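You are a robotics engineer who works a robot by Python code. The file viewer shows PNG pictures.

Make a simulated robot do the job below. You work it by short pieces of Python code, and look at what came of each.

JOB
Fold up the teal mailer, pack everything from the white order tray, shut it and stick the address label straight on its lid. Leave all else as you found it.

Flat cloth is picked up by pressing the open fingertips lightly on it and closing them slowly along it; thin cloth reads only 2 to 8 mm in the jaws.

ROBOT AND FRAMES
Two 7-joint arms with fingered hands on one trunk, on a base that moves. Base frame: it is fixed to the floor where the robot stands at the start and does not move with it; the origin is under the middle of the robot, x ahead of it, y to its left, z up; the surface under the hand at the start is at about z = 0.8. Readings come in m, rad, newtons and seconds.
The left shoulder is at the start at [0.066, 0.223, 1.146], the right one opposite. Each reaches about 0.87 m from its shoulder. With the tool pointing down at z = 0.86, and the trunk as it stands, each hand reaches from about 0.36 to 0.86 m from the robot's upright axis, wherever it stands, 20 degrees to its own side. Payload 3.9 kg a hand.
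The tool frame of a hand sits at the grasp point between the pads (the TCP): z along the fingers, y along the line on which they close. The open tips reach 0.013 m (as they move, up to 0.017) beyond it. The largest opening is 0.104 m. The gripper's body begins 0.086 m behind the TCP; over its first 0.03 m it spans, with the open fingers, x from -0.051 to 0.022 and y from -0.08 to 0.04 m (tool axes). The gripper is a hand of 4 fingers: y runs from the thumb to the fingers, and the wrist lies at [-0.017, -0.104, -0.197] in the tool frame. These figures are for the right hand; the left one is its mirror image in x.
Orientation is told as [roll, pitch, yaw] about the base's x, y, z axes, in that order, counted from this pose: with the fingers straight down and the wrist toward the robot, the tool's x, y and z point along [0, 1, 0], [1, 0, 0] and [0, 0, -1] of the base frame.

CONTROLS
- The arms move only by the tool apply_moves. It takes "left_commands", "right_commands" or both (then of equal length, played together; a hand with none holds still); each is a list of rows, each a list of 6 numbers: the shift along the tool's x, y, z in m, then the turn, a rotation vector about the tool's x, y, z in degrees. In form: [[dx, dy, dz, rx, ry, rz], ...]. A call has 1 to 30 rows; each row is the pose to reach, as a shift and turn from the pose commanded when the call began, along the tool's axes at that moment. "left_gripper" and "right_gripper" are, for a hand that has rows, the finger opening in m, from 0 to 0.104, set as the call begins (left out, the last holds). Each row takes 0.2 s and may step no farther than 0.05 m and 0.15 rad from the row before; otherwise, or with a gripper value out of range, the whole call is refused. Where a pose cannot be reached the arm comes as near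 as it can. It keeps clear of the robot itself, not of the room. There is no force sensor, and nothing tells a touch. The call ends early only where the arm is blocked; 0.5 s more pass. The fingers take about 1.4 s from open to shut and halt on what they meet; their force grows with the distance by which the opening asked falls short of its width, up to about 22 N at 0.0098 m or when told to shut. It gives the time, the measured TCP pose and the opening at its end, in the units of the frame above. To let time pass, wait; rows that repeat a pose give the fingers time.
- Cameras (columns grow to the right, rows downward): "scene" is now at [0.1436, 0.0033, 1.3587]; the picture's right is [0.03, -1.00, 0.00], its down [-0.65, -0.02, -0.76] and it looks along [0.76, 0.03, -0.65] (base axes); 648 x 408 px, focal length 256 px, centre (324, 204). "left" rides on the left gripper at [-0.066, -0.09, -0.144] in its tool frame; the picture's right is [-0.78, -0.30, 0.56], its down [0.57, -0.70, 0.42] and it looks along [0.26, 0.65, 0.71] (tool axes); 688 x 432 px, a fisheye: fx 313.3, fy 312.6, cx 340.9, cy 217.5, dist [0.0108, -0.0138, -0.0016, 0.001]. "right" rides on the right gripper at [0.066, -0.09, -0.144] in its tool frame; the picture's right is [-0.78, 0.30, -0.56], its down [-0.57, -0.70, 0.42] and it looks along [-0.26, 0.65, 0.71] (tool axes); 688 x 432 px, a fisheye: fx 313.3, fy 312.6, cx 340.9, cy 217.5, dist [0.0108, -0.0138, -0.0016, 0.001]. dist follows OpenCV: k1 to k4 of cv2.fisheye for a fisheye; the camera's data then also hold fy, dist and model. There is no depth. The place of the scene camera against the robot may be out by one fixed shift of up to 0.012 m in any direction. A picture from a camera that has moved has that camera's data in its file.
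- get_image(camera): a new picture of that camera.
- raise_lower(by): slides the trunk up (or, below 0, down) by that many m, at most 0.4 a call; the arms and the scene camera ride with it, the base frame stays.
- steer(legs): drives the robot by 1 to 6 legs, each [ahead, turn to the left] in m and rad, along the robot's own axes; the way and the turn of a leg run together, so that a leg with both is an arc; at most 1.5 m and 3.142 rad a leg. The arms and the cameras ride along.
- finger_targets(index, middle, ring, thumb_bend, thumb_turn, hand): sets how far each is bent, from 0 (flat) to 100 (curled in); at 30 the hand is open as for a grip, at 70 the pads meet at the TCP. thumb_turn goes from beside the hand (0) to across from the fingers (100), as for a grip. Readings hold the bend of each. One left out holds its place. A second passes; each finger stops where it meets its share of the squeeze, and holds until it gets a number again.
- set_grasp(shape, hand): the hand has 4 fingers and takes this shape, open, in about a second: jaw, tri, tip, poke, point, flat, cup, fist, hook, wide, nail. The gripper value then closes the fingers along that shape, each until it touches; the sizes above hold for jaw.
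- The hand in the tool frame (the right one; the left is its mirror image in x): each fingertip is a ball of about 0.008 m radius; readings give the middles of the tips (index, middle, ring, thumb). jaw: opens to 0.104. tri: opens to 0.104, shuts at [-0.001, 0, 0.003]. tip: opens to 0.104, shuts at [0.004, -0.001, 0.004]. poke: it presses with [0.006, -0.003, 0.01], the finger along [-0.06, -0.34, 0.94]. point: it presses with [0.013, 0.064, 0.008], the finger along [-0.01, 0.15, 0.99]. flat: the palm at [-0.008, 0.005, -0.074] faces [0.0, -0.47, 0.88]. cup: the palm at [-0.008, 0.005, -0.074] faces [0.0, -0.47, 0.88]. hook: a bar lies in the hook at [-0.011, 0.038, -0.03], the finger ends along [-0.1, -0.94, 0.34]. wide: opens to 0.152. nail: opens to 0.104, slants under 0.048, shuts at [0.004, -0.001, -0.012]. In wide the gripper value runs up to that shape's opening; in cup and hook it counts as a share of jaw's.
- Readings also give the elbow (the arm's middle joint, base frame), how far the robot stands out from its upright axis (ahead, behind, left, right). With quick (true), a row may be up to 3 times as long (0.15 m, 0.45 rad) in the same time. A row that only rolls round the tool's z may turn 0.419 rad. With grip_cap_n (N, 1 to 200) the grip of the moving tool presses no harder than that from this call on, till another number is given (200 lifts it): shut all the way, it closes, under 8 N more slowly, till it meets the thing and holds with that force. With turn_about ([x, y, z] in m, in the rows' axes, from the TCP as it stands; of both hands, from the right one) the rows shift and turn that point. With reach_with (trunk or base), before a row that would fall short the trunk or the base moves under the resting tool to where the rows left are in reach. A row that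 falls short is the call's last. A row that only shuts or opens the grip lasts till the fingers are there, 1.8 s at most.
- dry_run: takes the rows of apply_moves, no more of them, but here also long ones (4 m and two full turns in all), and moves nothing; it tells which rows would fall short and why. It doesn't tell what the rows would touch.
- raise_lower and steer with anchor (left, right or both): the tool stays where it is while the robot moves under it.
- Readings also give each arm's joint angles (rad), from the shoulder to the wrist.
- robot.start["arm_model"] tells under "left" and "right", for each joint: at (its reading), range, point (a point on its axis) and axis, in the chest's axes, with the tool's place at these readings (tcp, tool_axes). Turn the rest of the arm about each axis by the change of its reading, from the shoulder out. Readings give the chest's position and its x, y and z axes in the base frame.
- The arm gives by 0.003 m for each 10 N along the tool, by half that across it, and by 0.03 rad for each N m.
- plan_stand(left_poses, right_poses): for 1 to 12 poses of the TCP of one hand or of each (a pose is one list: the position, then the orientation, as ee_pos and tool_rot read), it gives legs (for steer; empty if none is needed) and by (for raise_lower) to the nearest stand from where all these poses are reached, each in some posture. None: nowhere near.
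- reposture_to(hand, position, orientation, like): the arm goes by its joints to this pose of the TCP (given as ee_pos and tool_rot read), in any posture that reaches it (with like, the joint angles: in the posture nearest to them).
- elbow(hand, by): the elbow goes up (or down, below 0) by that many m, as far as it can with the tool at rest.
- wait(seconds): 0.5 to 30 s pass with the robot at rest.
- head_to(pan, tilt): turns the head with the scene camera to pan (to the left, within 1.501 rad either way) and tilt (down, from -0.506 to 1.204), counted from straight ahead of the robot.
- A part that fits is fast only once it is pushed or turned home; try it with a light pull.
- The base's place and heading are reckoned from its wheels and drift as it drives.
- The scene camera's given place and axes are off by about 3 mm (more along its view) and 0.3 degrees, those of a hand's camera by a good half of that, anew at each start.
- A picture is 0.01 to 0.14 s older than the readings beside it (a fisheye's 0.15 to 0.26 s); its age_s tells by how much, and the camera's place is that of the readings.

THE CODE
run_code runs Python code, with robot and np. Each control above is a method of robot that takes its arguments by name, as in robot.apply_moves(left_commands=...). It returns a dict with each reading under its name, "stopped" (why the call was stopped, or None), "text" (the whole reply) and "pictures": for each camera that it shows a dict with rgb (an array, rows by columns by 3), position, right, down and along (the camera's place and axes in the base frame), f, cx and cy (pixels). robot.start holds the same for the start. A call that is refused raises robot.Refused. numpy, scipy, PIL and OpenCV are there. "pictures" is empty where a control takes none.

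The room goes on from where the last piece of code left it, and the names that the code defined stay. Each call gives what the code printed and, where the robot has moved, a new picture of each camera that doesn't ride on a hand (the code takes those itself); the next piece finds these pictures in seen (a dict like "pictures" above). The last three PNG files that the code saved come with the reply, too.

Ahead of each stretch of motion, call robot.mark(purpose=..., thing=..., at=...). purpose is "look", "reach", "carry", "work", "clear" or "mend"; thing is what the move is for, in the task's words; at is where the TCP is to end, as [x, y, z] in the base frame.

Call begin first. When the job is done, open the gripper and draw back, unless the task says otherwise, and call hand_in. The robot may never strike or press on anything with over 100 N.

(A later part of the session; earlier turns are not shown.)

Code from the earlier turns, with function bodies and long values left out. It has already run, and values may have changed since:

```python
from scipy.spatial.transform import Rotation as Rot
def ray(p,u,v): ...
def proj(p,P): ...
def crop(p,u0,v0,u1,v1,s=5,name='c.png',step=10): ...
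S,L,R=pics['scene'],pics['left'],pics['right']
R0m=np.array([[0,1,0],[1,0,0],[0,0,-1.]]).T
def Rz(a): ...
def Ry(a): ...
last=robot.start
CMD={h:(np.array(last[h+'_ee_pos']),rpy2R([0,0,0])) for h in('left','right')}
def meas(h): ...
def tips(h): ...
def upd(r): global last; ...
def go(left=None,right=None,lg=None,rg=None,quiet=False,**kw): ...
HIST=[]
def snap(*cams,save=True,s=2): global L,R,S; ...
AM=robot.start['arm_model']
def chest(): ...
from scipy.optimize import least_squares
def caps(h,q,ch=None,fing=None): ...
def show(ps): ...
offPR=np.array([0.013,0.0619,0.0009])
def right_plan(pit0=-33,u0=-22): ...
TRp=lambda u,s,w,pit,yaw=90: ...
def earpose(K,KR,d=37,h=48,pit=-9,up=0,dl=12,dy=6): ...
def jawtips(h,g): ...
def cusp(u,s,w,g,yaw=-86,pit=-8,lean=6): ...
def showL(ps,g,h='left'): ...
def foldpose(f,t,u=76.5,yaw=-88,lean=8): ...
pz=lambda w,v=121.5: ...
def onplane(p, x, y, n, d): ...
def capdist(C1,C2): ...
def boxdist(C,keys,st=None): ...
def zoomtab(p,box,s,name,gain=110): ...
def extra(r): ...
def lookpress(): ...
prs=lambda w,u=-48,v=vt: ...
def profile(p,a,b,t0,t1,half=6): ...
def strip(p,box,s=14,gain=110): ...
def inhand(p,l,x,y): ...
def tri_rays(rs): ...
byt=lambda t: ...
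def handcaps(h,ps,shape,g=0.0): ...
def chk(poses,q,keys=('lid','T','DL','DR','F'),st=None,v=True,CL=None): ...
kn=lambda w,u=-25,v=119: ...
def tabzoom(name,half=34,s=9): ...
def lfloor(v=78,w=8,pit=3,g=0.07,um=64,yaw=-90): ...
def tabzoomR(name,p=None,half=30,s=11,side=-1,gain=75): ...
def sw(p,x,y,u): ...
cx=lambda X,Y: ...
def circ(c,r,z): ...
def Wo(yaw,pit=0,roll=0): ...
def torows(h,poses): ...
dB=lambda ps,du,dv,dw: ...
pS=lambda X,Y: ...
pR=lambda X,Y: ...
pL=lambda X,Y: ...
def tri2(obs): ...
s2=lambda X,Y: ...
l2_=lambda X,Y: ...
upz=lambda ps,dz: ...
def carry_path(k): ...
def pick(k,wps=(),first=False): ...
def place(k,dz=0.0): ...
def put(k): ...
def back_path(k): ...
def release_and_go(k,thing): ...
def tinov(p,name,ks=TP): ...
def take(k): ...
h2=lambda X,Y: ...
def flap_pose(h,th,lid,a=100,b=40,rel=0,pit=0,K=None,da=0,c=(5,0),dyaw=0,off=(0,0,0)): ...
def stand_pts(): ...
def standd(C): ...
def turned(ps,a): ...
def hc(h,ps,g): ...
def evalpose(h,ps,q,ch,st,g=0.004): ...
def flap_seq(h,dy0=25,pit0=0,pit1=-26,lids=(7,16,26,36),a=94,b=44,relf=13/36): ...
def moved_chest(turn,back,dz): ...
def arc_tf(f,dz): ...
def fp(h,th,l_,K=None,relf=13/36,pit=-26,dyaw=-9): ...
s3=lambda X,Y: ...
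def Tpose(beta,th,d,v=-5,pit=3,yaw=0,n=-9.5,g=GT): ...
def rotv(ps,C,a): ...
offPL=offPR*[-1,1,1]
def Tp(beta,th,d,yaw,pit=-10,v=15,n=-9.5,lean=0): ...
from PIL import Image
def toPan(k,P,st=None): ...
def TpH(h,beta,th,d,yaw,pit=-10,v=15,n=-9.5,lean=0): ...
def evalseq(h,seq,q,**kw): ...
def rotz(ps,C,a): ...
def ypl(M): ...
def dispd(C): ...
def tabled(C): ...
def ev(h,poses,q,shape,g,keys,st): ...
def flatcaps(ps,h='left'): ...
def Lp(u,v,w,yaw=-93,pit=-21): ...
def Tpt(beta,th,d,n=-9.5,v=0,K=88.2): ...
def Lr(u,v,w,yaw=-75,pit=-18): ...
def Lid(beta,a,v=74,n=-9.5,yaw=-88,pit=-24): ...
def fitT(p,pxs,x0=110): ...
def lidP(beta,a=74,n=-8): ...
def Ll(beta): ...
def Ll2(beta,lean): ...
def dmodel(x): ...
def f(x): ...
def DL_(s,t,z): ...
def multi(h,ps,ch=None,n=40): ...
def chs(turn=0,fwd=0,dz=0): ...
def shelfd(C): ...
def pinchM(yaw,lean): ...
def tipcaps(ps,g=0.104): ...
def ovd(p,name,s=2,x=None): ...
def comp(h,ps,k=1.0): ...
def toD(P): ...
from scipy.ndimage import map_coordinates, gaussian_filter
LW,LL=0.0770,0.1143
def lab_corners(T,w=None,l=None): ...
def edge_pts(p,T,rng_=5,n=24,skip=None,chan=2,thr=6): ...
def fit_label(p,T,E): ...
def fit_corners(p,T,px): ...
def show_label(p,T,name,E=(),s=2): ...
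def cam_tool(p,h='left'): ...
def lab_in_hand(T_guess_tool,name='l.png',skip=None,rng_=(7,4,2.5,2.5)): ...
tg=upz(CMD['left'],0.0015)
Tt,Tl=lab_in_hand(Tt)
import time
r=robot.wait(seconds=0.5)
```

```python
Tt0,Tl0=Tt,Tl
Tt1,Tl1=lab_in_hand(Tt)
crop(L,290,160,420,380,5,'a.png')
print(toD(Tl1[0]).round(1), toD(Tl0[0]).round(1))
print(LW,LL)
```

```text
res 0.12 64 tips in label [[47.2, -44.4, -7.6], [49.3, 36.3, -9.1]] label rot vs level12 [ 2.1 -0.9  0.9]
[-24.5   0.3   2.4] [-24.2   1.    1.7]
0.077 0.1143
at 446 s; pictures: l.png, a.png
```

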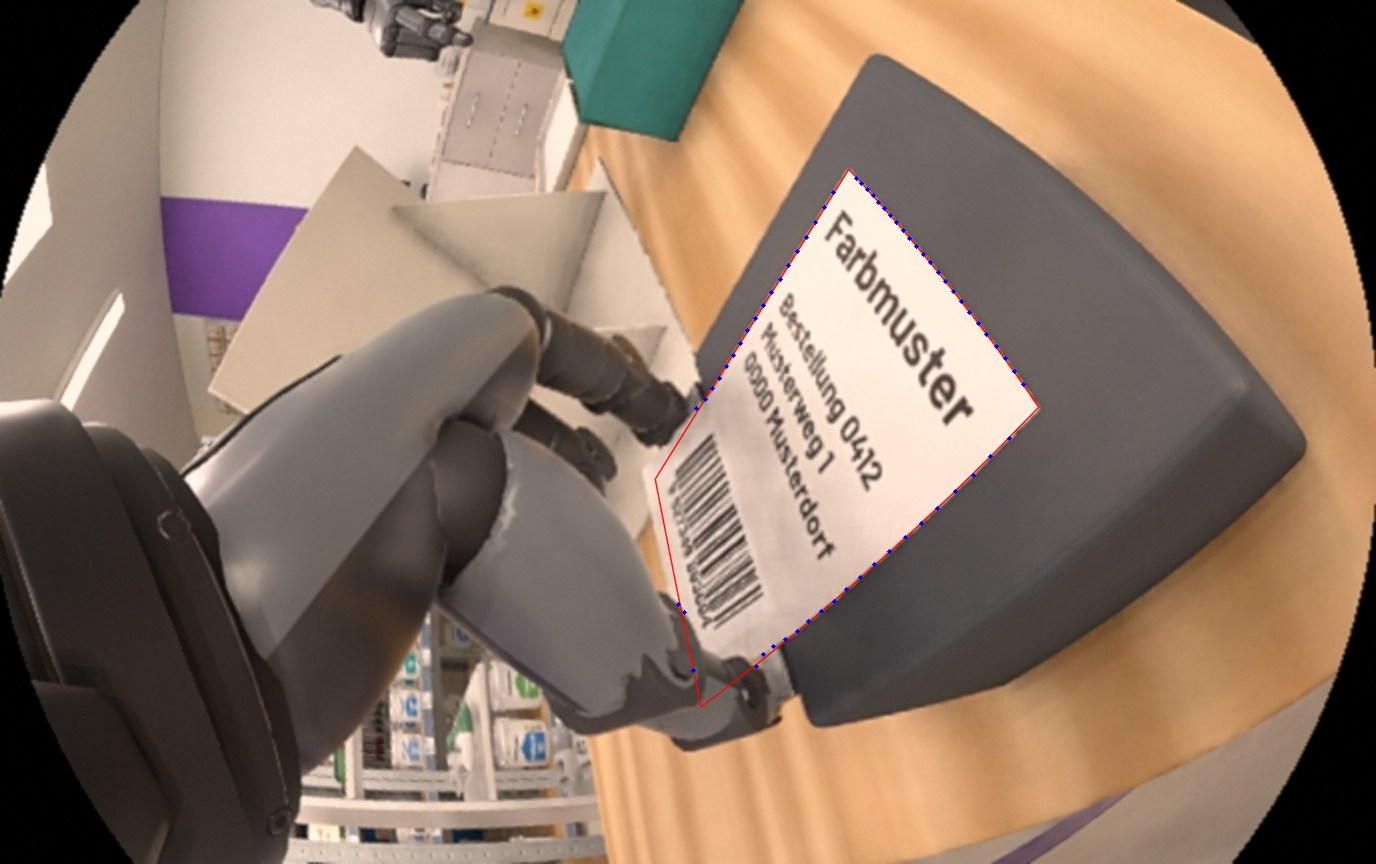

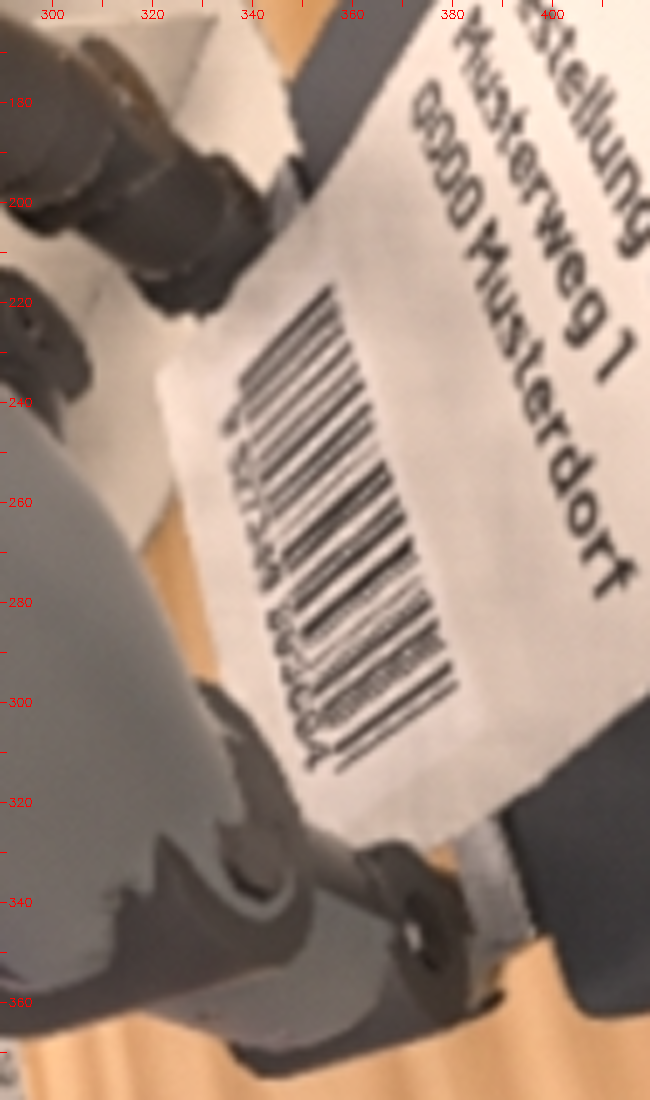

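```python
seenl=set()
for c,p_,d in HIST:
    if d.get('left_shape')=='tip':
        ft=np.array(d['left_fingertips']); key=(d['left_finger_gap'],tuple(d['left_bend']))
        if key in seenl: continue
        seenl.add(key); print(d['time'],key,round(np.linalg.norm(ft[0]-ft[3])*1000,1))
seenl=set()
for c,p_,d in HIST:
    if d.get('right_shape')=='tip':
        ft=np.array(d['right_fingertips']); key=(d['right_finger_gap'],tuple(d['right_bend']))
        if key in seenl: continue
        seenl.add(key); print('R',d['time'],key,round(np.linalg.norm(ft[0]-ft[3])*1000,1))
idx=[i for i,(c,p_,d) in enumerate(HIST) if c=='left'][-6:]
print([(i,HIST[i][2]['time']) for i in idx])
```

```text
439.9 (0.095, (29.0, 92.0, 92.0, 32.0, 92.0)) 112.2
442.9 (0.0949, (33.0, 93.0, 95.0, 34.0, 97.0)) 113.2
444.6 (0.0948, (33.0, 93.0, 95.0, 34.0, 98.0)) 113.9
445.4 (0.0802, (41.0, 93.0, 95.0, 40.0, 99.0)) 92.0
446.1 (0.0714, (45.0, 98.0, 100.0, 44.0, 100.0)) 80.7
[(382, 443.9), (384, 443.9), (385, 444.6), (386, 445.4), (387, 446.1), (389, 446.1)]
at 446 s; pictures: none, as the robot has not moved
```

```python
ims=[]
for i in (385,386,389):
    p_=HIST[i][1]; im=Image.fromarray(p_['rgb']).crop((295,165,415,365)).resize((600,1000),Image.BICUBIC); ims.append(im)
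W_=Image.new('RGB',(1800,1000))
for k,im in enumerate(ims): W_.paste(im,(600*k,0))
W_.save('a.png')
# intersect right-edge pixels with vertical plane through the label's right edge
Tl=Tl1
def on_plane(p,u,v,P0,n):
    o,d=ray(p,u,v); return o+d*((P0-o)@n/(d@n))
g=gaussian_filter(L['rgb'][:,:,2].astype(float),0.5)
for side in (-1,1):
    P0=Tl[0]+Tl[1]@np.array([0,side*LW/2,0])
    out=[]
    for x in np.arange(-54,58,4):
        zs=np.arange(-6,16,0.2); P=[Tl[0]+Tl[1]@np.array([x/1000,side*LW/2,z/1000]) for z in zs]
        uv=np.array([proj(L,q_) for q_ in P]); v=map_coordinates(g,[uv[:,1],uv[:,0]],order=1); gr=np.gradient(v)*side
        out.append((int(x),round(zs[gr.argmax()],1),round(gr.max(),1)))
    print(side,out)
print('corner',((on_plane(L,321,236,Tl[0]+Tl[1]@np.array([0,-LW/2,0]),Tl[1][:,1])-Tl[0])@Tl[1]*1000).round(1))
```

```text
-1 [(-54, np.float64(0.0), np.float64(21.0)), (-50, np.float64(0.2), np.float64(18.6)), (-46, np.float64(0.2), np.float64(19.8)), (-42, np.float64(0.2), np.float64(18.3)), (-38, np.float64(0.0), np.float64(18.6)), (-34, np.float64(0.0), np.float64(19.8)), (-30, np.float64(0.0), np.float64(19.7)), (-26, np.float64(0.0), np.float64(17.6)), (-22, np.float64(0.2), np.float64(17.5)), (-18, np.float64(0.2), np.float64(17.8)), (-14, np.float64(-0.2), np.float64(16.7)), (-10, np.float64(-5.8), np.float64(19.5)), (-6, np.float64(-0.2), np.float64(15.9)), (-2, np.float64(0.0), np.float64(16.6)), (2, np.float64(-0.2), np.float64(16.5)), (6, np.float64(0.0), np.float64(13.5)), (10, np.float64(0.0), np.float64(13.1)), (14, np.float64(0.0), np.float64(12.3)), (18, np.float64(0.0), np.float64(13.6)), (22, np.float64(3.8), np.float64(5.4)), (26, np.float64(1.8), np.float64(8.9)), (30, np.float64(2.0), np.float64(11.3)), (34, np.float64(2.8), np.float64(13.0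)), (38, np.float64(2.6), np.float64(12.0)), (42, np.float64(4.2), np.float64(11.2)), (46, np.float64(9.8), np.float64(1.4)), (50, np.float64(5.4), np.float64(2.0)), (54, np.float64(14.0), np.float64(11.7))]
1 [(-54, np.float64(15.8), np.float64(20.4)), (-50, np.float64(15.4), np.float64(23.5)), (-46, np.float64(0.0), np.float64(18.3)), (-42, np.float64(-0.4), np.float64(19.1)), (-38, np.float64(0.0), np.float64(18.7)), (-34, np.float64(-0.4), np.float64(15.8)), (-30, np.float64(-0.2), np.float64(15.6)), (-26, np.float64(0.0), np.float64(13.8)), (-22, np.float64(0.0), np.float64(18.0)), (-18, np.float64(14.8), np.float64(21.2)), (-14, np.float64(0.2), np.float64(15.0)), (-10, np.float64(0.4), np.float64(15.6)), (-6, np.float64(0.2), np.float64(13.8)), (-2, np.float64(-0.2), np.float64(9.6)), (2, np.float64(0.0), np.float64(10.7)), (6, np.float64(0.2), np.float64(10.7)), (10, np.float64(0.0), np.float64(13.1)), (14, np.float64(1.0), np.float64(8.5)), (18, np.float64(0.0), np.float64(11.9)), (22, np.float64(-2.6), np.float64(13.0)), (26, np.float64(-6.0), np.float64(13.2)), (30, np.float64(14.0), np.float64(3.0)), (34, np.float64(12.2), np.float64(6.1)), (38, np.float64(11.2), np.float64(5.5)), (42, np.float64(-0.6), np.float64(3.0)), (46, np.float64(-5.0), np.float64(4.6)), (50, np.float64(-6.0), np.float64(3.6)), (54, np.float64(12.0), np.float64(0.5))]
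corner [ 55.  -38.5   5.2]
at 446 s; pictures: a.png
```

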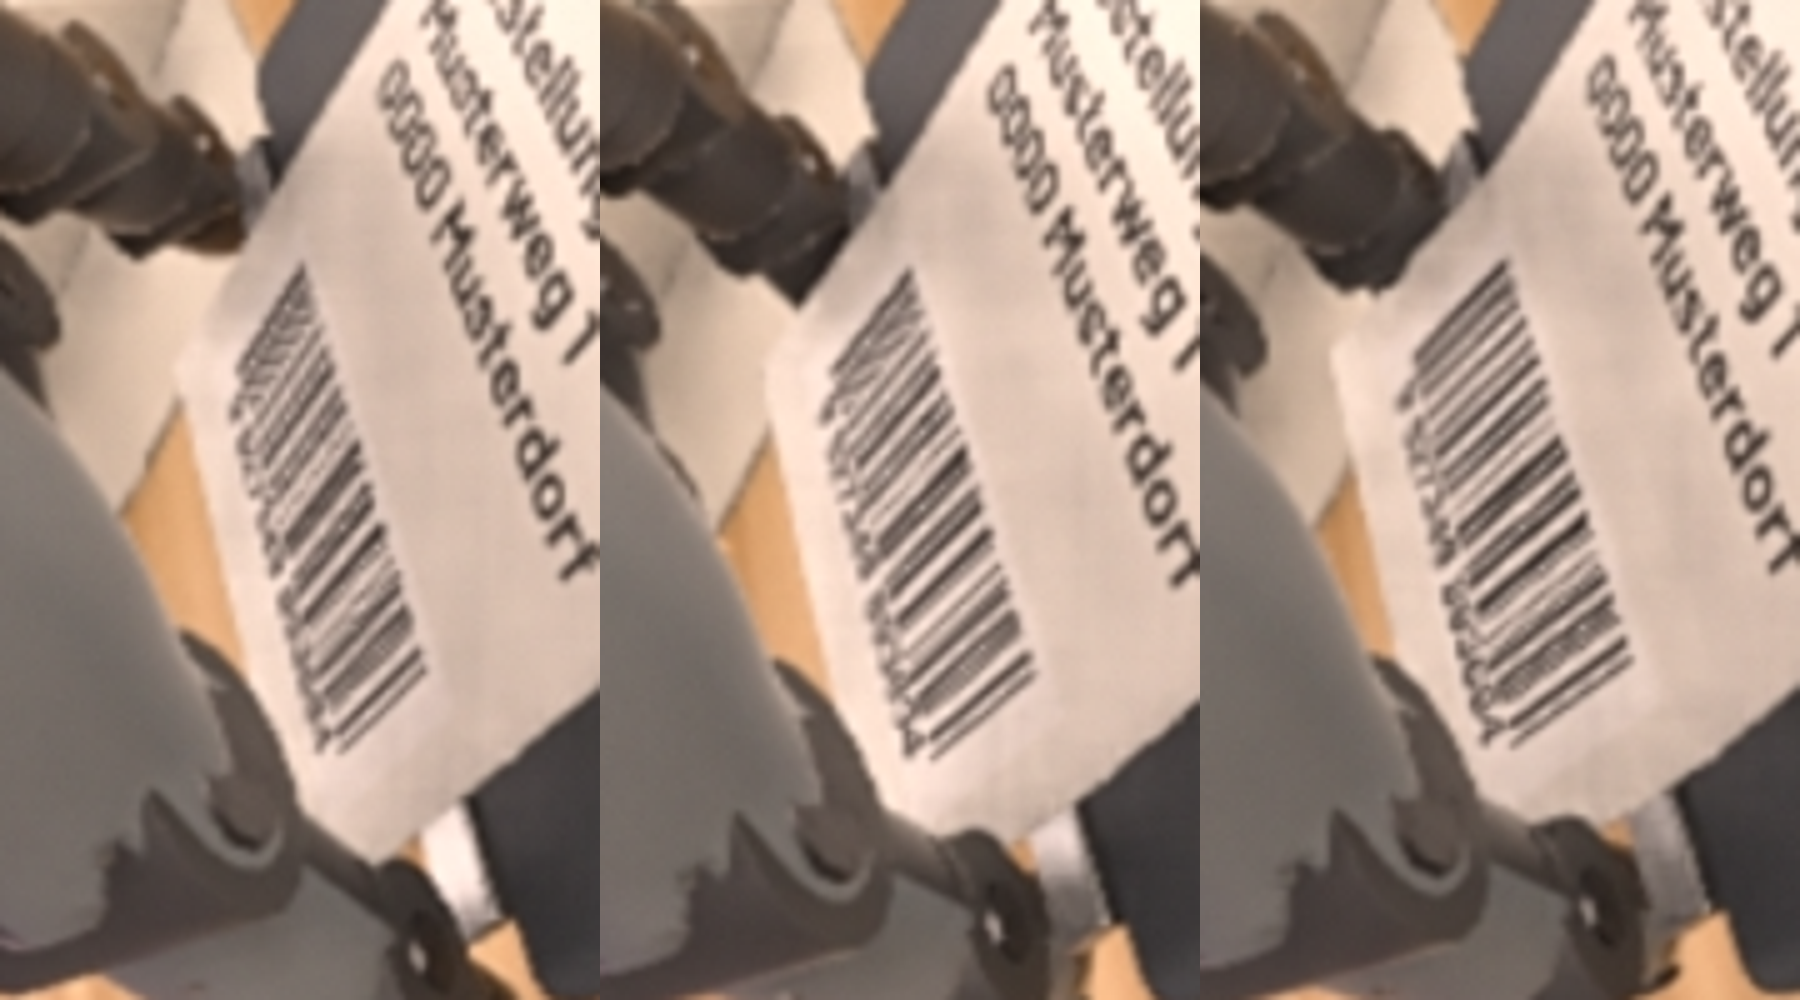

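```python
S_before=S; L_before=L
p0,M0=CMD['left']; print(toD(p0).round(1), toD(meas('left')[0]).round(1))
ps=[(p0+np.array([0,0,0.004*k]),M0) for k in (1,2,3)]
robot.mark(purpose='work',thing='address label',at=ps[-1][0].round(3).tolist())
r=go(left=ps)
time.sleep(0.35); snap('left','scene',save=False)
print(last['left_finger_gap'],last['left_bend'])
Image.fromarray(L['rgb']).resize((1376,864),Image.LANCZOS).save('l.png')
crop(S,60,170,200,300,7,'a.png')
```

```text
[28.5 -5.2  5.5] [26.5 -3.9  0.7]
left tcpB [ 82.4 476.2  85.9] errB [-0.8  2.2 -5.1] aerr [-0.2 -0.3 -0.1] gap 0.0664 tip bend [45.0, 93.0, 95.0, 44.0, 99.0]
   tipsB [[77.0, 435.8, 80.1], [68.1, 482.6, 130.7], [79.9, 487.4, 147.0], [81.4, 519.2, 80.7]] q [1.103, 1.609, -2.04, 1.346, 0.316, 0.822, 0.211]
0.0664 [45.0, 93.0, 95.0, 44.0, 99.0]
at 447 s; pictures: scene, l.png, a.png
```

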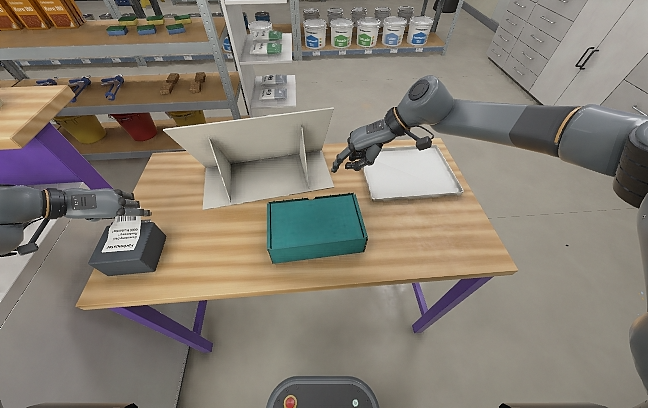

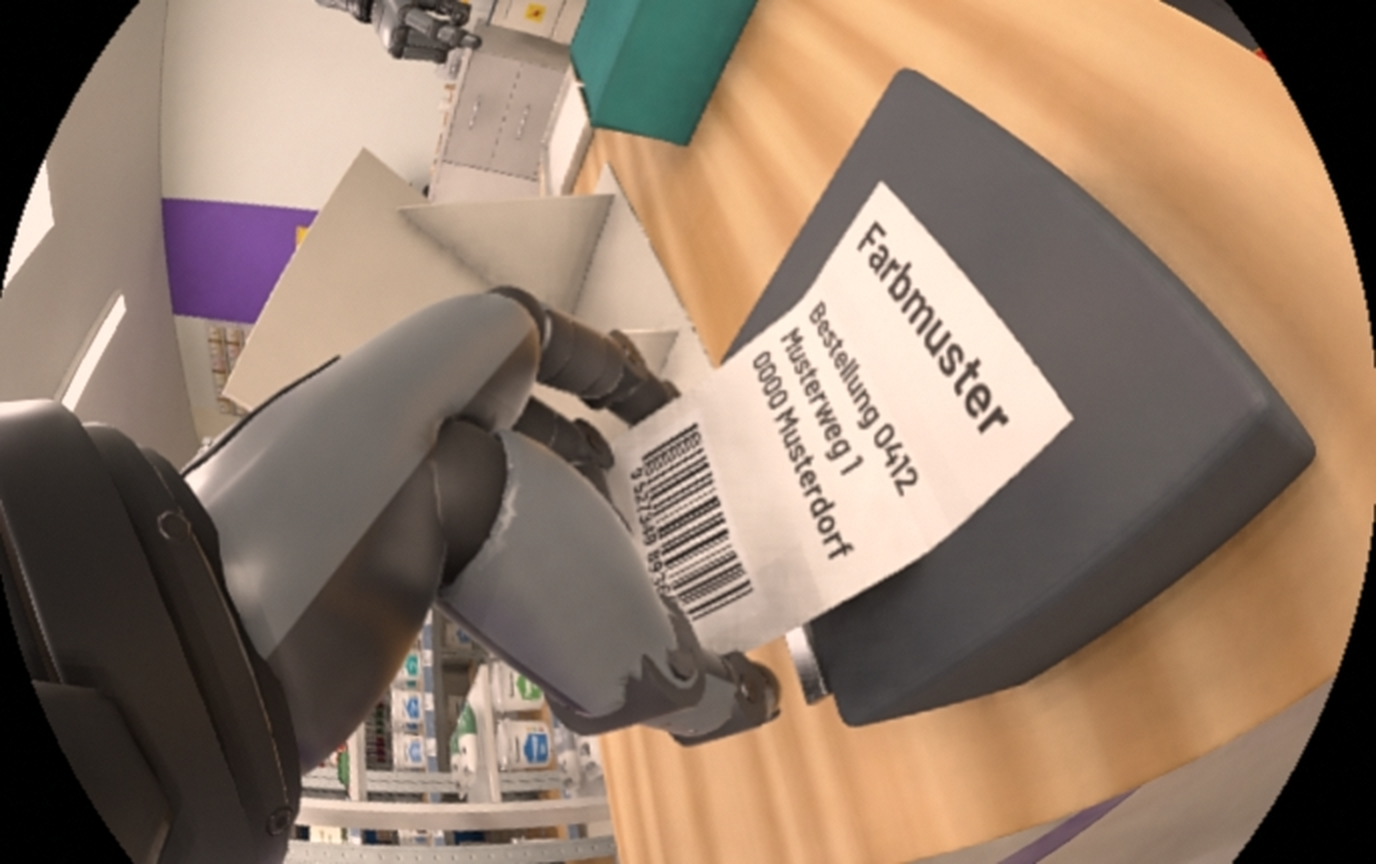

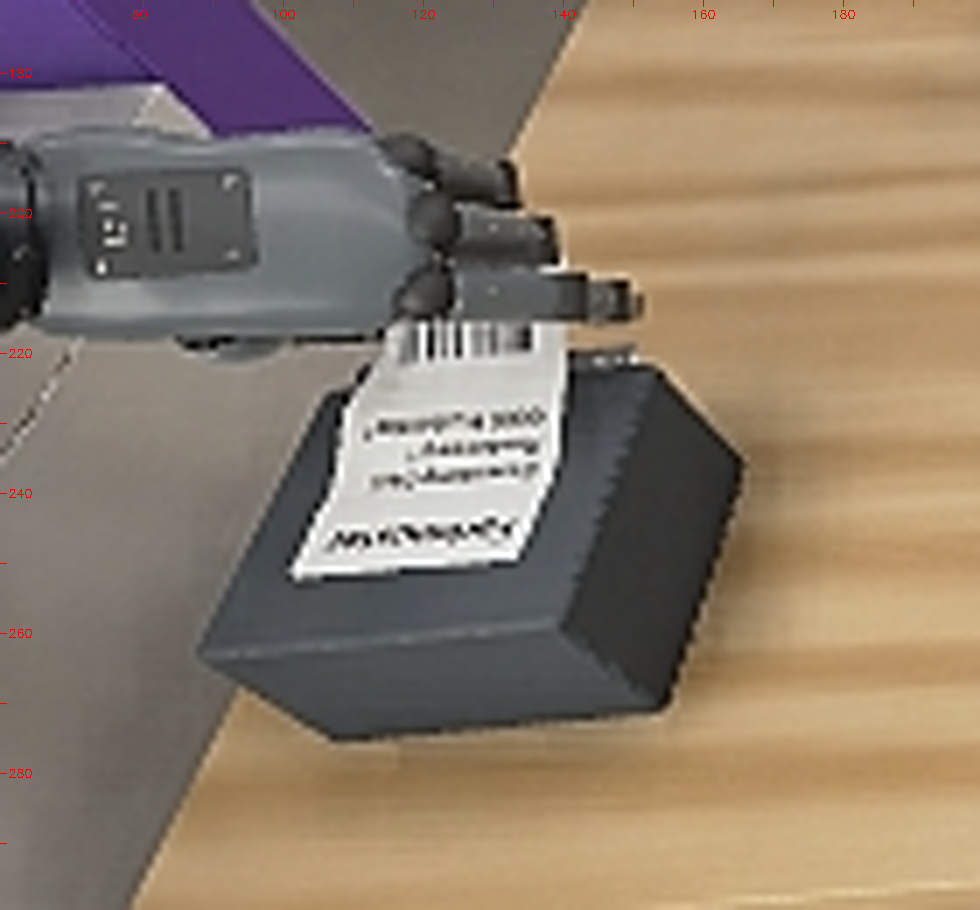

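```python
SL=LL/3
def strips(T,th):
    """T: pose of the flat label as given by the tail strip; th: hinge angles (deg, + lifts the barcode end). returns list of (origin at strip start, M)"""
    o=T[0]+T[1]@np.array([-LL/2,0,0]); M=T[1]; out=[(o,M)]
    for a in th:
        o=o+M@np.array([SL,0,0]); M=M@Ry(-a); out.append((o,M))
    return out
def segs3(T,th):
    st=strips(T,th); P=lambda i,x,y: st[i][0]+st[i][1]@np.array([x*SL,y*LW/2,0]); sg=[(P(0,0,-1),P(0,0,1),P(0,.5,0))]
    for i in range(3): sg+= [(P(i,0,1),P(i,1,1),P(i,.5,0)),(P(i,0,-1),P(i,1,-1),P(i,.5,0))]
    sg.append((P(2,1,1),P(2,1,-1),P(2,.5,0))); return sg   # tail, L0,R0,L1,R1,L2,R2,end
def edges3(p,T,th,rng_,skip=None,thr=6,chan=2):
    g=gaussian_filter(p['rgb'][:,:,chan].astype(float),0.6); out=[]
    for k,(a,b,c) in enumerate(segs3(T,th)):
        cen=proj(p,c)
        for t in np.linspace(0.08,0.92,20 if k in(0,7) else 10):
            if skip and skip(k,t): continue
            u=proj(p,a+(b-a)*t); d=proj(p,a+(b-a)*(t+0.01))-u; d/=np.linalg.norm(d); nn=np.array([-d[1],d[0]]); nn*=np.sign(nn@(u-cen))
            s=np.linspace(-rng_,rng_,int(rng_*8+1)); P=u+s[:,None]*nn; v=map_coordinates(g,[P[:,1],P[:,0]],order=1)
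            gr=-np.gradient(v,s); i=gr.argmax()
            if gr[i]>thr and 1<i<len(s)-2:
                w=np.clip(gr-0.6*gr[i],0,None)*(np.abs(s-s[i])<1.5); out.append((k,u+nn*(w@s/w.sum())))
    return out
def mk3(T,th,x): return (T[0]+x[:3]/1000,Rot.from_rotvec(np.radians(x[3:6])).as_matrix()@T[1]),(th[0]+x[6],th[1]+x[7])
def vert3(T,th):
    st=strips(T,th); P=lambda i,x,y: st[i][0]+st[i][1]@np.array([x*SL,y*LW/2,0])
    return {'L0':P(0,0,1),'R0':P(0,0,-1),'L1':P(1,0,1),'R1':P(1,0,-1),'L2':P(2,0,1),'R2':P(2,0,-1),'L3':P(2,1,1),'R3':P(2,1,-1)}
def fit3(obs,T,th,pts=(),wp=0.02):
    rays=[(k,p['f'])+tuple(ray(p,*uv)) for p,E in obs for k,uv in E]
    def f(x):
        T_,th_=mk3(T,th,x); sg=segs3(T_,th_); r=[]
        for k,f_,o,d in rays:
            nn=np.cross(sg[k][0]-o,sg[k][1]-o); r.append(f_*nn@d/np.linalg.norm(nn)/np.linalg.norm(d))
        V=vert3(T_,th_)
        for p,n,uv in pts: r+=list((proj(p,V[n])-np.array(uv))*0.5)
        return np.r_[r,x*wp]
    r=least_squares(f,np.zeros(8),loss='cauchy',f_scale=0.4 if rays else 3); return mk3(T,th,r.x)+(np.median(np.abs(r.fun[:-8])),)
def show3(p,T,th,name,E=(),s=2,box=None):
    from PIL import ImageDraw
    im=Image.fromarray(p['rgb']); x0=y0=0
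    if box: im=im.crop(box); x0,y0=box[:2]
    im=im.resize((im.width*s,im.height*s),Image.LANCZOS); d=ImageDraw.Draw(im); X=lambda u:((u[0]+.5-x0)*s,(u[1]+.5-y0)*s)
    for a,b,c in segs3(T,th): d.line([X(proj(p,a+(b-a)*t)) for t in np.linspace(0,1,8)],fill=(255,0,0))
    for k,u in E: x,y=X(u); d.ellipse((x-1.5,y-1.5,x+1.5,y+1.5),fill=(0,0,255))
    for h in('left','right'):
        for t in tips(h): x,y=X(proj(p,t)); d.ellipse((x-3,y-3,x+3,y+3),outline=(0,200,0))
    im.save(name)
T3,th3=Tl1,(20,-10)
pts=[(L,'R0',(440.5,91)),(L,'L0',(536,209)),(L,'R1',(401,149)),(L,'L1',(466,274)),(L,'R2',(359,184))]
T3,th3,res=fit3([],T3,th3,pts); print(th3,res)
for r_ in (6,4,2.5):
    E=edges3(L,T3,th3,r_,skip=lambda k,t:k==7 or (k==5 and t>0.5)); T3,th3,res=fit3([(L,E)],T3,th3,pts[:2]); 
print(np.round(th3,1),res,toD(T3[0]).round(1),np.degrees(Rot.from_matrix(Rz(12).T@T3[1]).as_rotvec()).round(1))
st=strips(T3,th3); print('tips in end strip',((np.array(tips('left'))-st[2][0])@st[2][1]*1000).round(1).tolist())
show3(L,T3,th3,'l.png',E,s=4,box=(230,70,560,390))
crop(L,270,160,420,380,5,'a.png')
```

```text
(np.float64(13.090382654141177), np.float64(-10.0)) 0.5429210499431889
[ 21.4 -28.1] 0.13854166050434147 [-25.6  -0.7   4.8] [ 1.5 -0.7  0.3]
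tips in end strip [[33.9, -43.1, -7.7], [18.3, 4.7, 40.3], [28.2, 10.2, 57.6], [35.7, 40.3, -9.0]]
at 447 s; pictures: l.png, a.png
```

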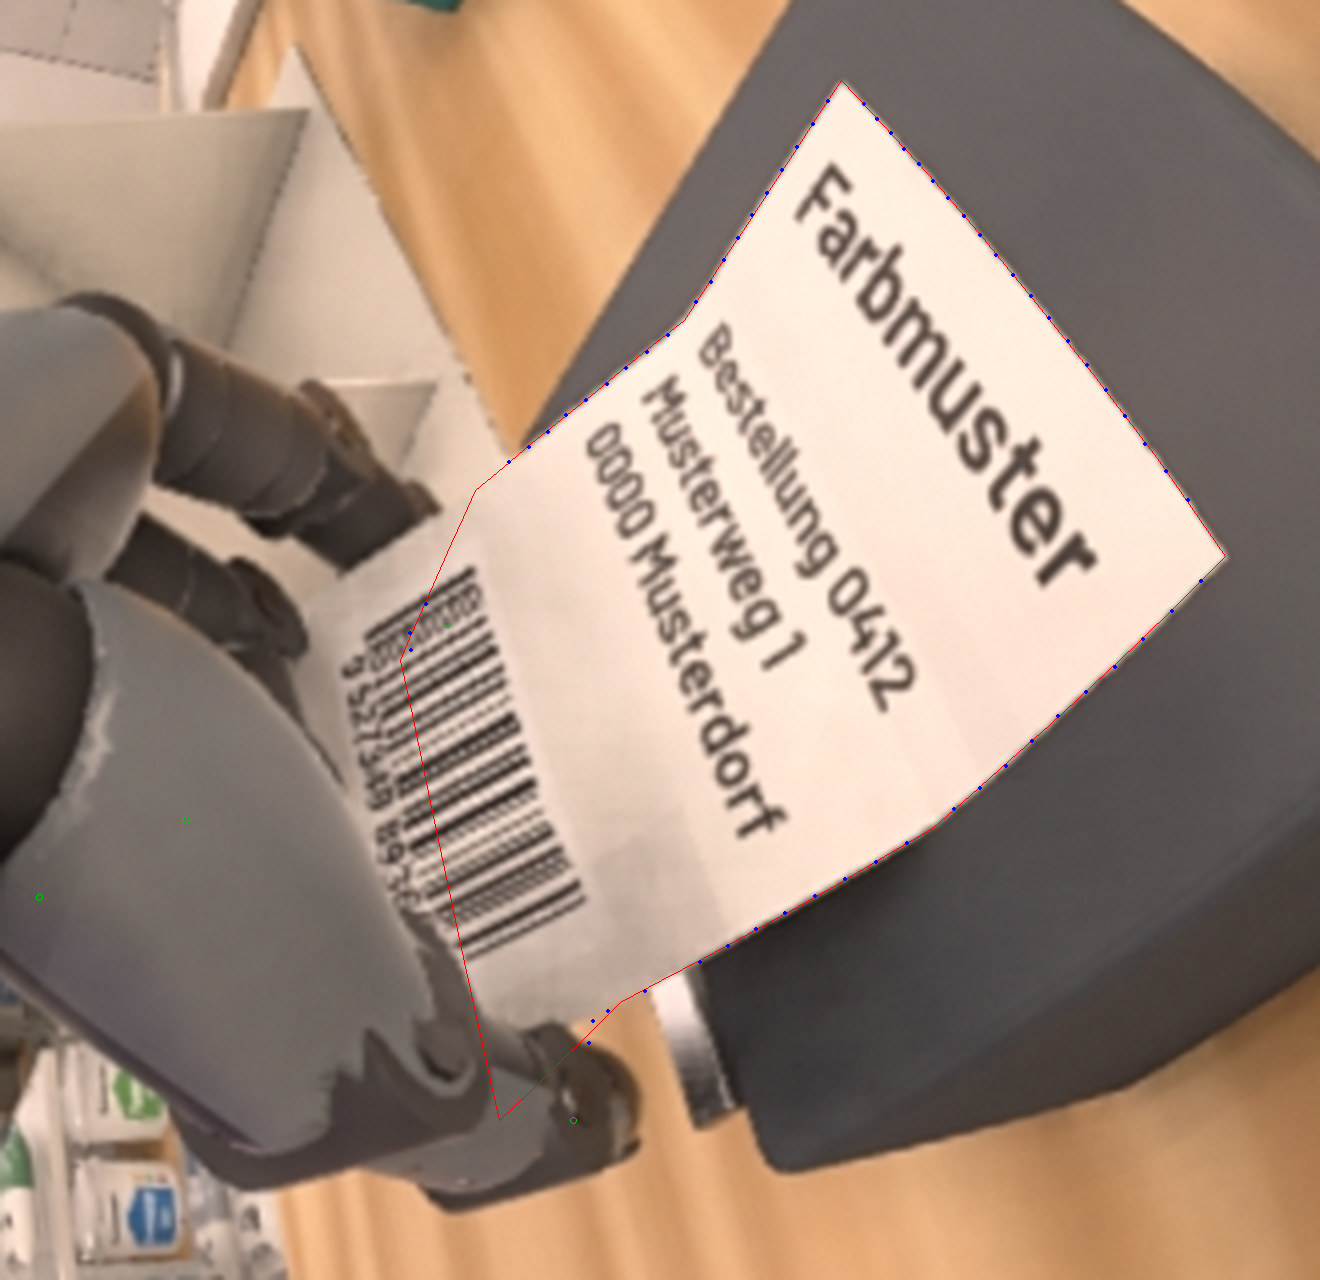

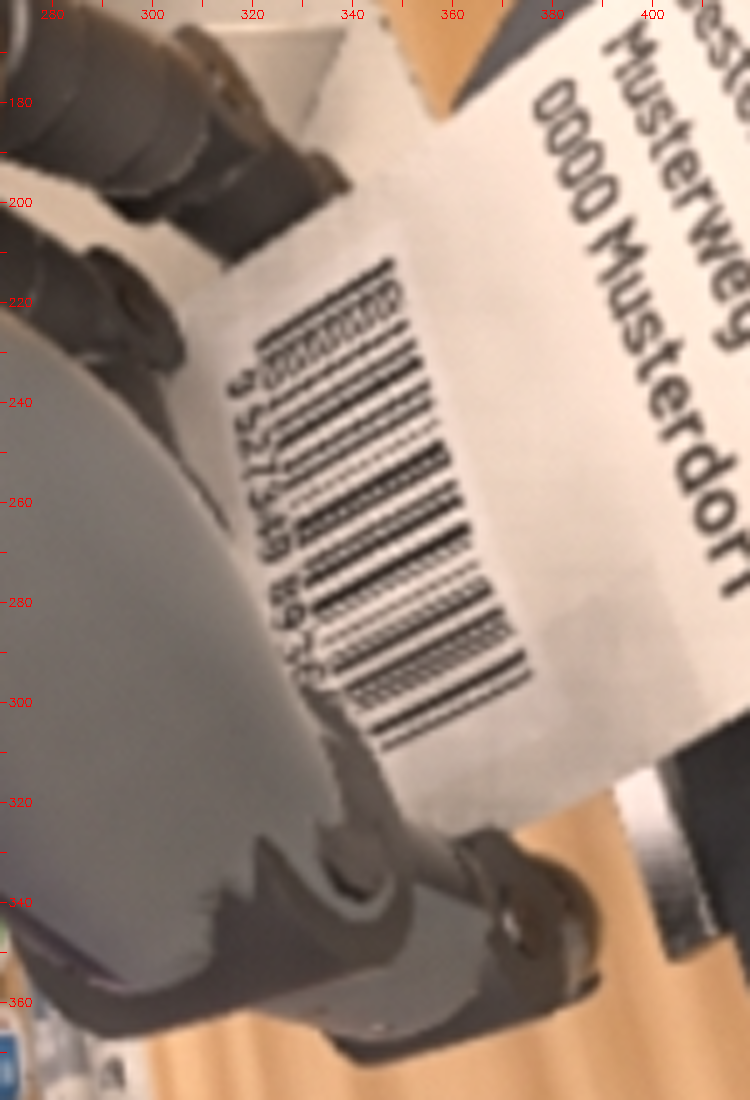

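```python
th3=(21.4,4)
for r_ in (5,3,2.5):
    E=edges3(L,T3,th3,r_,skip=lambda k,t:k==7 or (k==5 and t>0.4) or (k==6 and (t<0.2 or t>0.7))); T3,th3,res=fit3([(L,E)],T3,th3,pts[:2]); 
print(np.round(th3,1),res,toD(T3[0]).round(1),np.degrees(Rot.from_matrix(Rz(12).T@T3[1]).as_rotvec()).round(1))
st=strips(T3,th3); print('tips in end strip',((np.array(tips('left'))-st[2][0])@st[2][1]*1000).round(1).tolist())
show3(L,T3,th3,'l.png',E,s=4,box=(230,70,560,390))
print(np.round(AM['left']['range'],2)); print(offPR,offPL)
```

```text
[21.7  8.6] 0.11233722723995118 [-25.4  -1.2   4. ] [ 1.  -0.4  0.2]
tips in end strip [[22.7, -42.5, -26.1], [39.1, 4.9, 22.1], [57.3, 10.3, 30.1], [23.5, 41.0, -27.5]]
[[-1.15  2.97]
 [-0.4   2.57]
 [-2.57  2.57]
 [ 0.03  2.51]
 [-2.86  2.86]
 [-2.01  2.01]
 [-3.    3.  ]]
[0.013  0.0619 0.0009] [-0.013   0.0619  0.0009]
at 447 s; pictures: l.png
```

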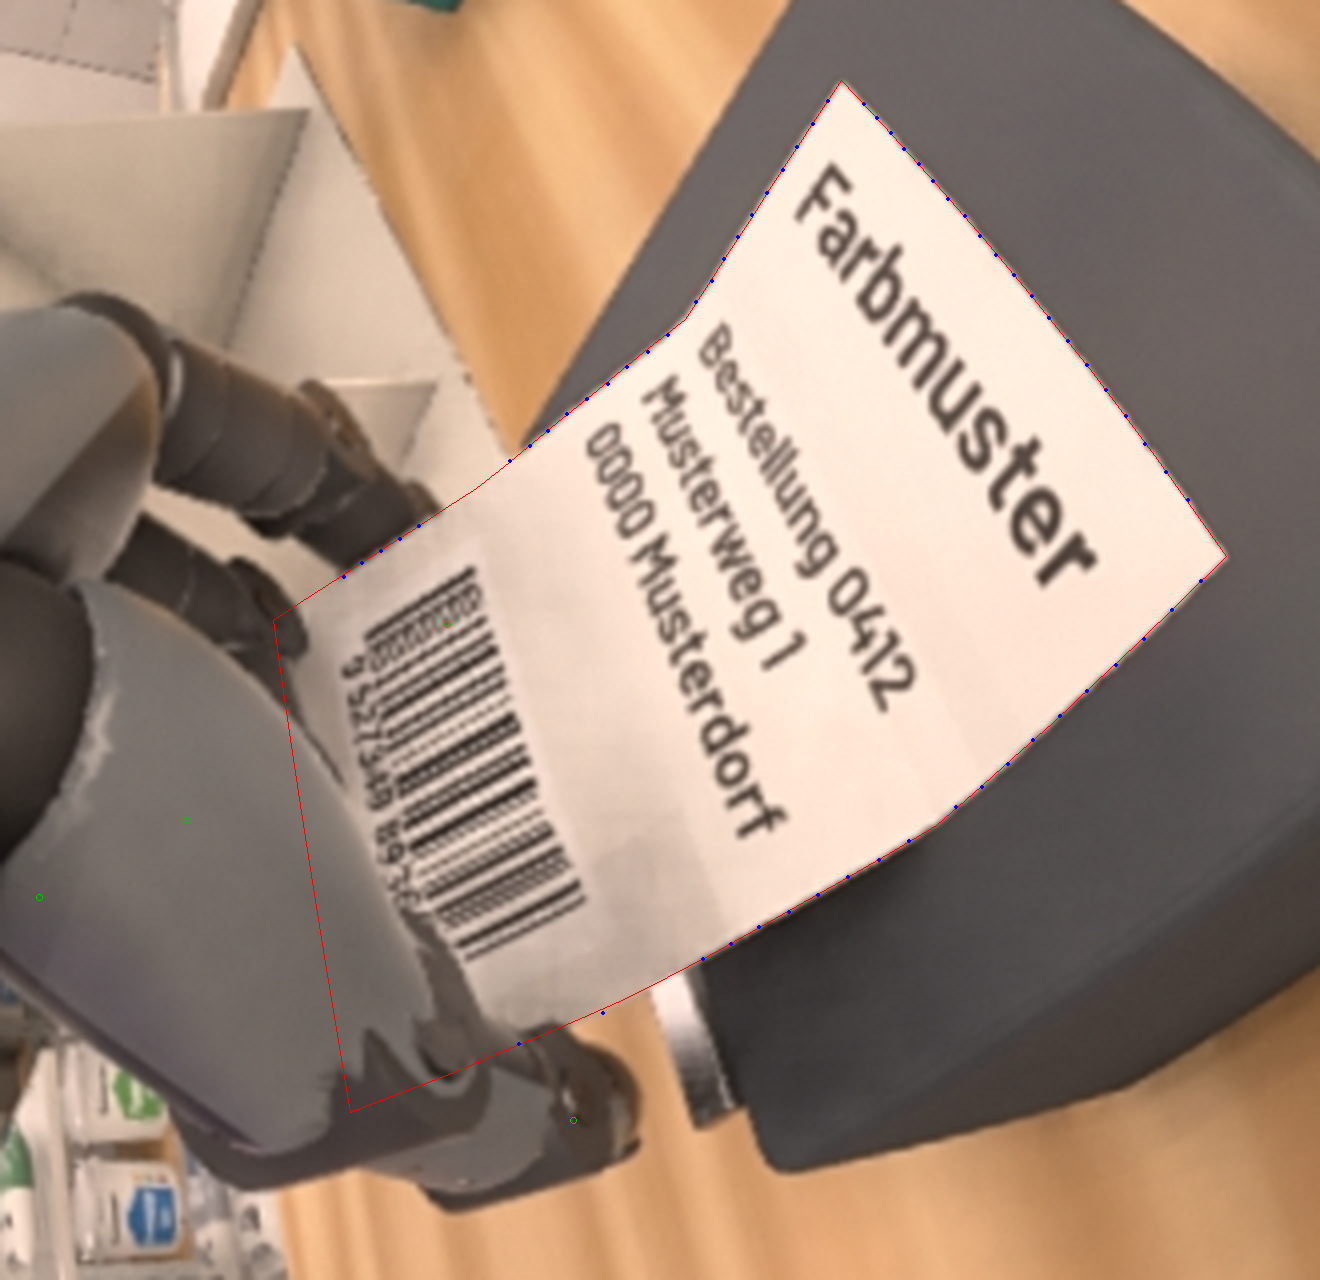

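```python
def gripM(yaw,pit,psi=0): return Rz(yaw)@Ry(pit)@R0m@Ry(psi)
cp,cM=chest()
def best(ps,dz=0,h='left',n=14):
    ch=(cp+[0,0,dz],cM); res=multi(h,ps,ch,n=n)
    if not res: return None
    sc,cm,q,el=res[0]; C=caps(h,q,ch); rg=np.array(AM[h]['range'])
    return dict(sc=round(sc,2),cam=round(cm),q=q.round(2).tolist(),el=el.round(2).tolist(),shelf=shelfd(C),stand=standd(C))
for pit in (45,60,75):
  for psi in (-40,-20,0,20,40):
    M=gripM(12,pit,psi); wr=M@np.array([0.017,-0.104,-0.197])
    print(pit,psi,(wr@Rz(12)*1000).round(0),best((DL_(18,0,10),M)))
```

```text
45 -40 [ 25. 140. 173.] None
45 -20 [ 53.  83. 200.] {'sc': np.float64(1.61), 'cam': 77, 'q': [1.08, 1.06, -1.97, 0.32, -0.49, 1.43, 2.76], 'el': [0.36, 0.2, 1.18], 'shelf': (-30, 'wrist'), 'stand': (123, 'cam')}
45 0 [ 66.  17. 213.] {'sc': np.float64(1.57), 'cam': 81, 'q': [1.35, 1.12, -2.27, 0.67, -0.64, 1.2, 2.77], 'el': [0.37, 0.2, 1.25], 'shelf': (-6, 'hub'), 'stand': (79, 'cam')}
45 20 [ 61. -51. 209.] {'sc': np.float64(1.15), 'cam': 86, 'q': [1.06, 1.19, -1.37, 0.86, -1.65, 1.35, 2.94], 'el': [0.35, 0.22, 1.22], 'shelf': (58, 'hub'), 'stand': (62, 'wrist')}
45 40 [  41. -114.  188.] {'sc': np.float64(0.54), 'cam': -11, 'q': [0.64, 1.07, -0.84, 1.4, 0.78, -1.62, 0.06], 'el': [0.31, 0.22, 1.13], 'shelf': (148, 'wrist'), 'stand': (32, 'wrist')}
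60 -40 [ 69. 140. 160.] None
60 -20 [103.  83. 180.] None
60 0 [119.  17. 189.] None
60 20 [113. -51. 186.] {'sc': np.float64(1.52), 'cam': 67, 'q': [1.25, 0.8, -2.31, 0.24, -0.83, 1.48, 2.59], 'el': [0.42, 0.14, 1.19], 'shelf': (61, 'hub'), 'stand': (42, 'cam')}
60 40 [  88. -114.  171.] {'sc': np.float64(1.8), 'cam': 67, 'q': [0.88, 0.91, -0.77, 0.77, -2.43, 1.69, 2.64], 'el': [0.37, 0.18, 1.15], 'shelf': (118, 'fore'), 'stand': (-18, 'wrist')}
75 -40 [108. 140. 137.] None
75 -20 [146.  83. 147.] None
75 0 [163.  17. 151.] None
75 20 [158. -51. 150.] None
75 40 [ 129. -114.  142.] {'sc': np.float64(1.94), 'cam': 29, 'q': [1.09, 0.33, 1.27, 0.47, 1.62, 1.63, 2.1], 'el': [0.44, 0.07, 1.14], 'shelf': (134, 'hub'), 'stand': (-22, 'wrist')}
at 447 s; pictures: none, as the robot has not moved
```

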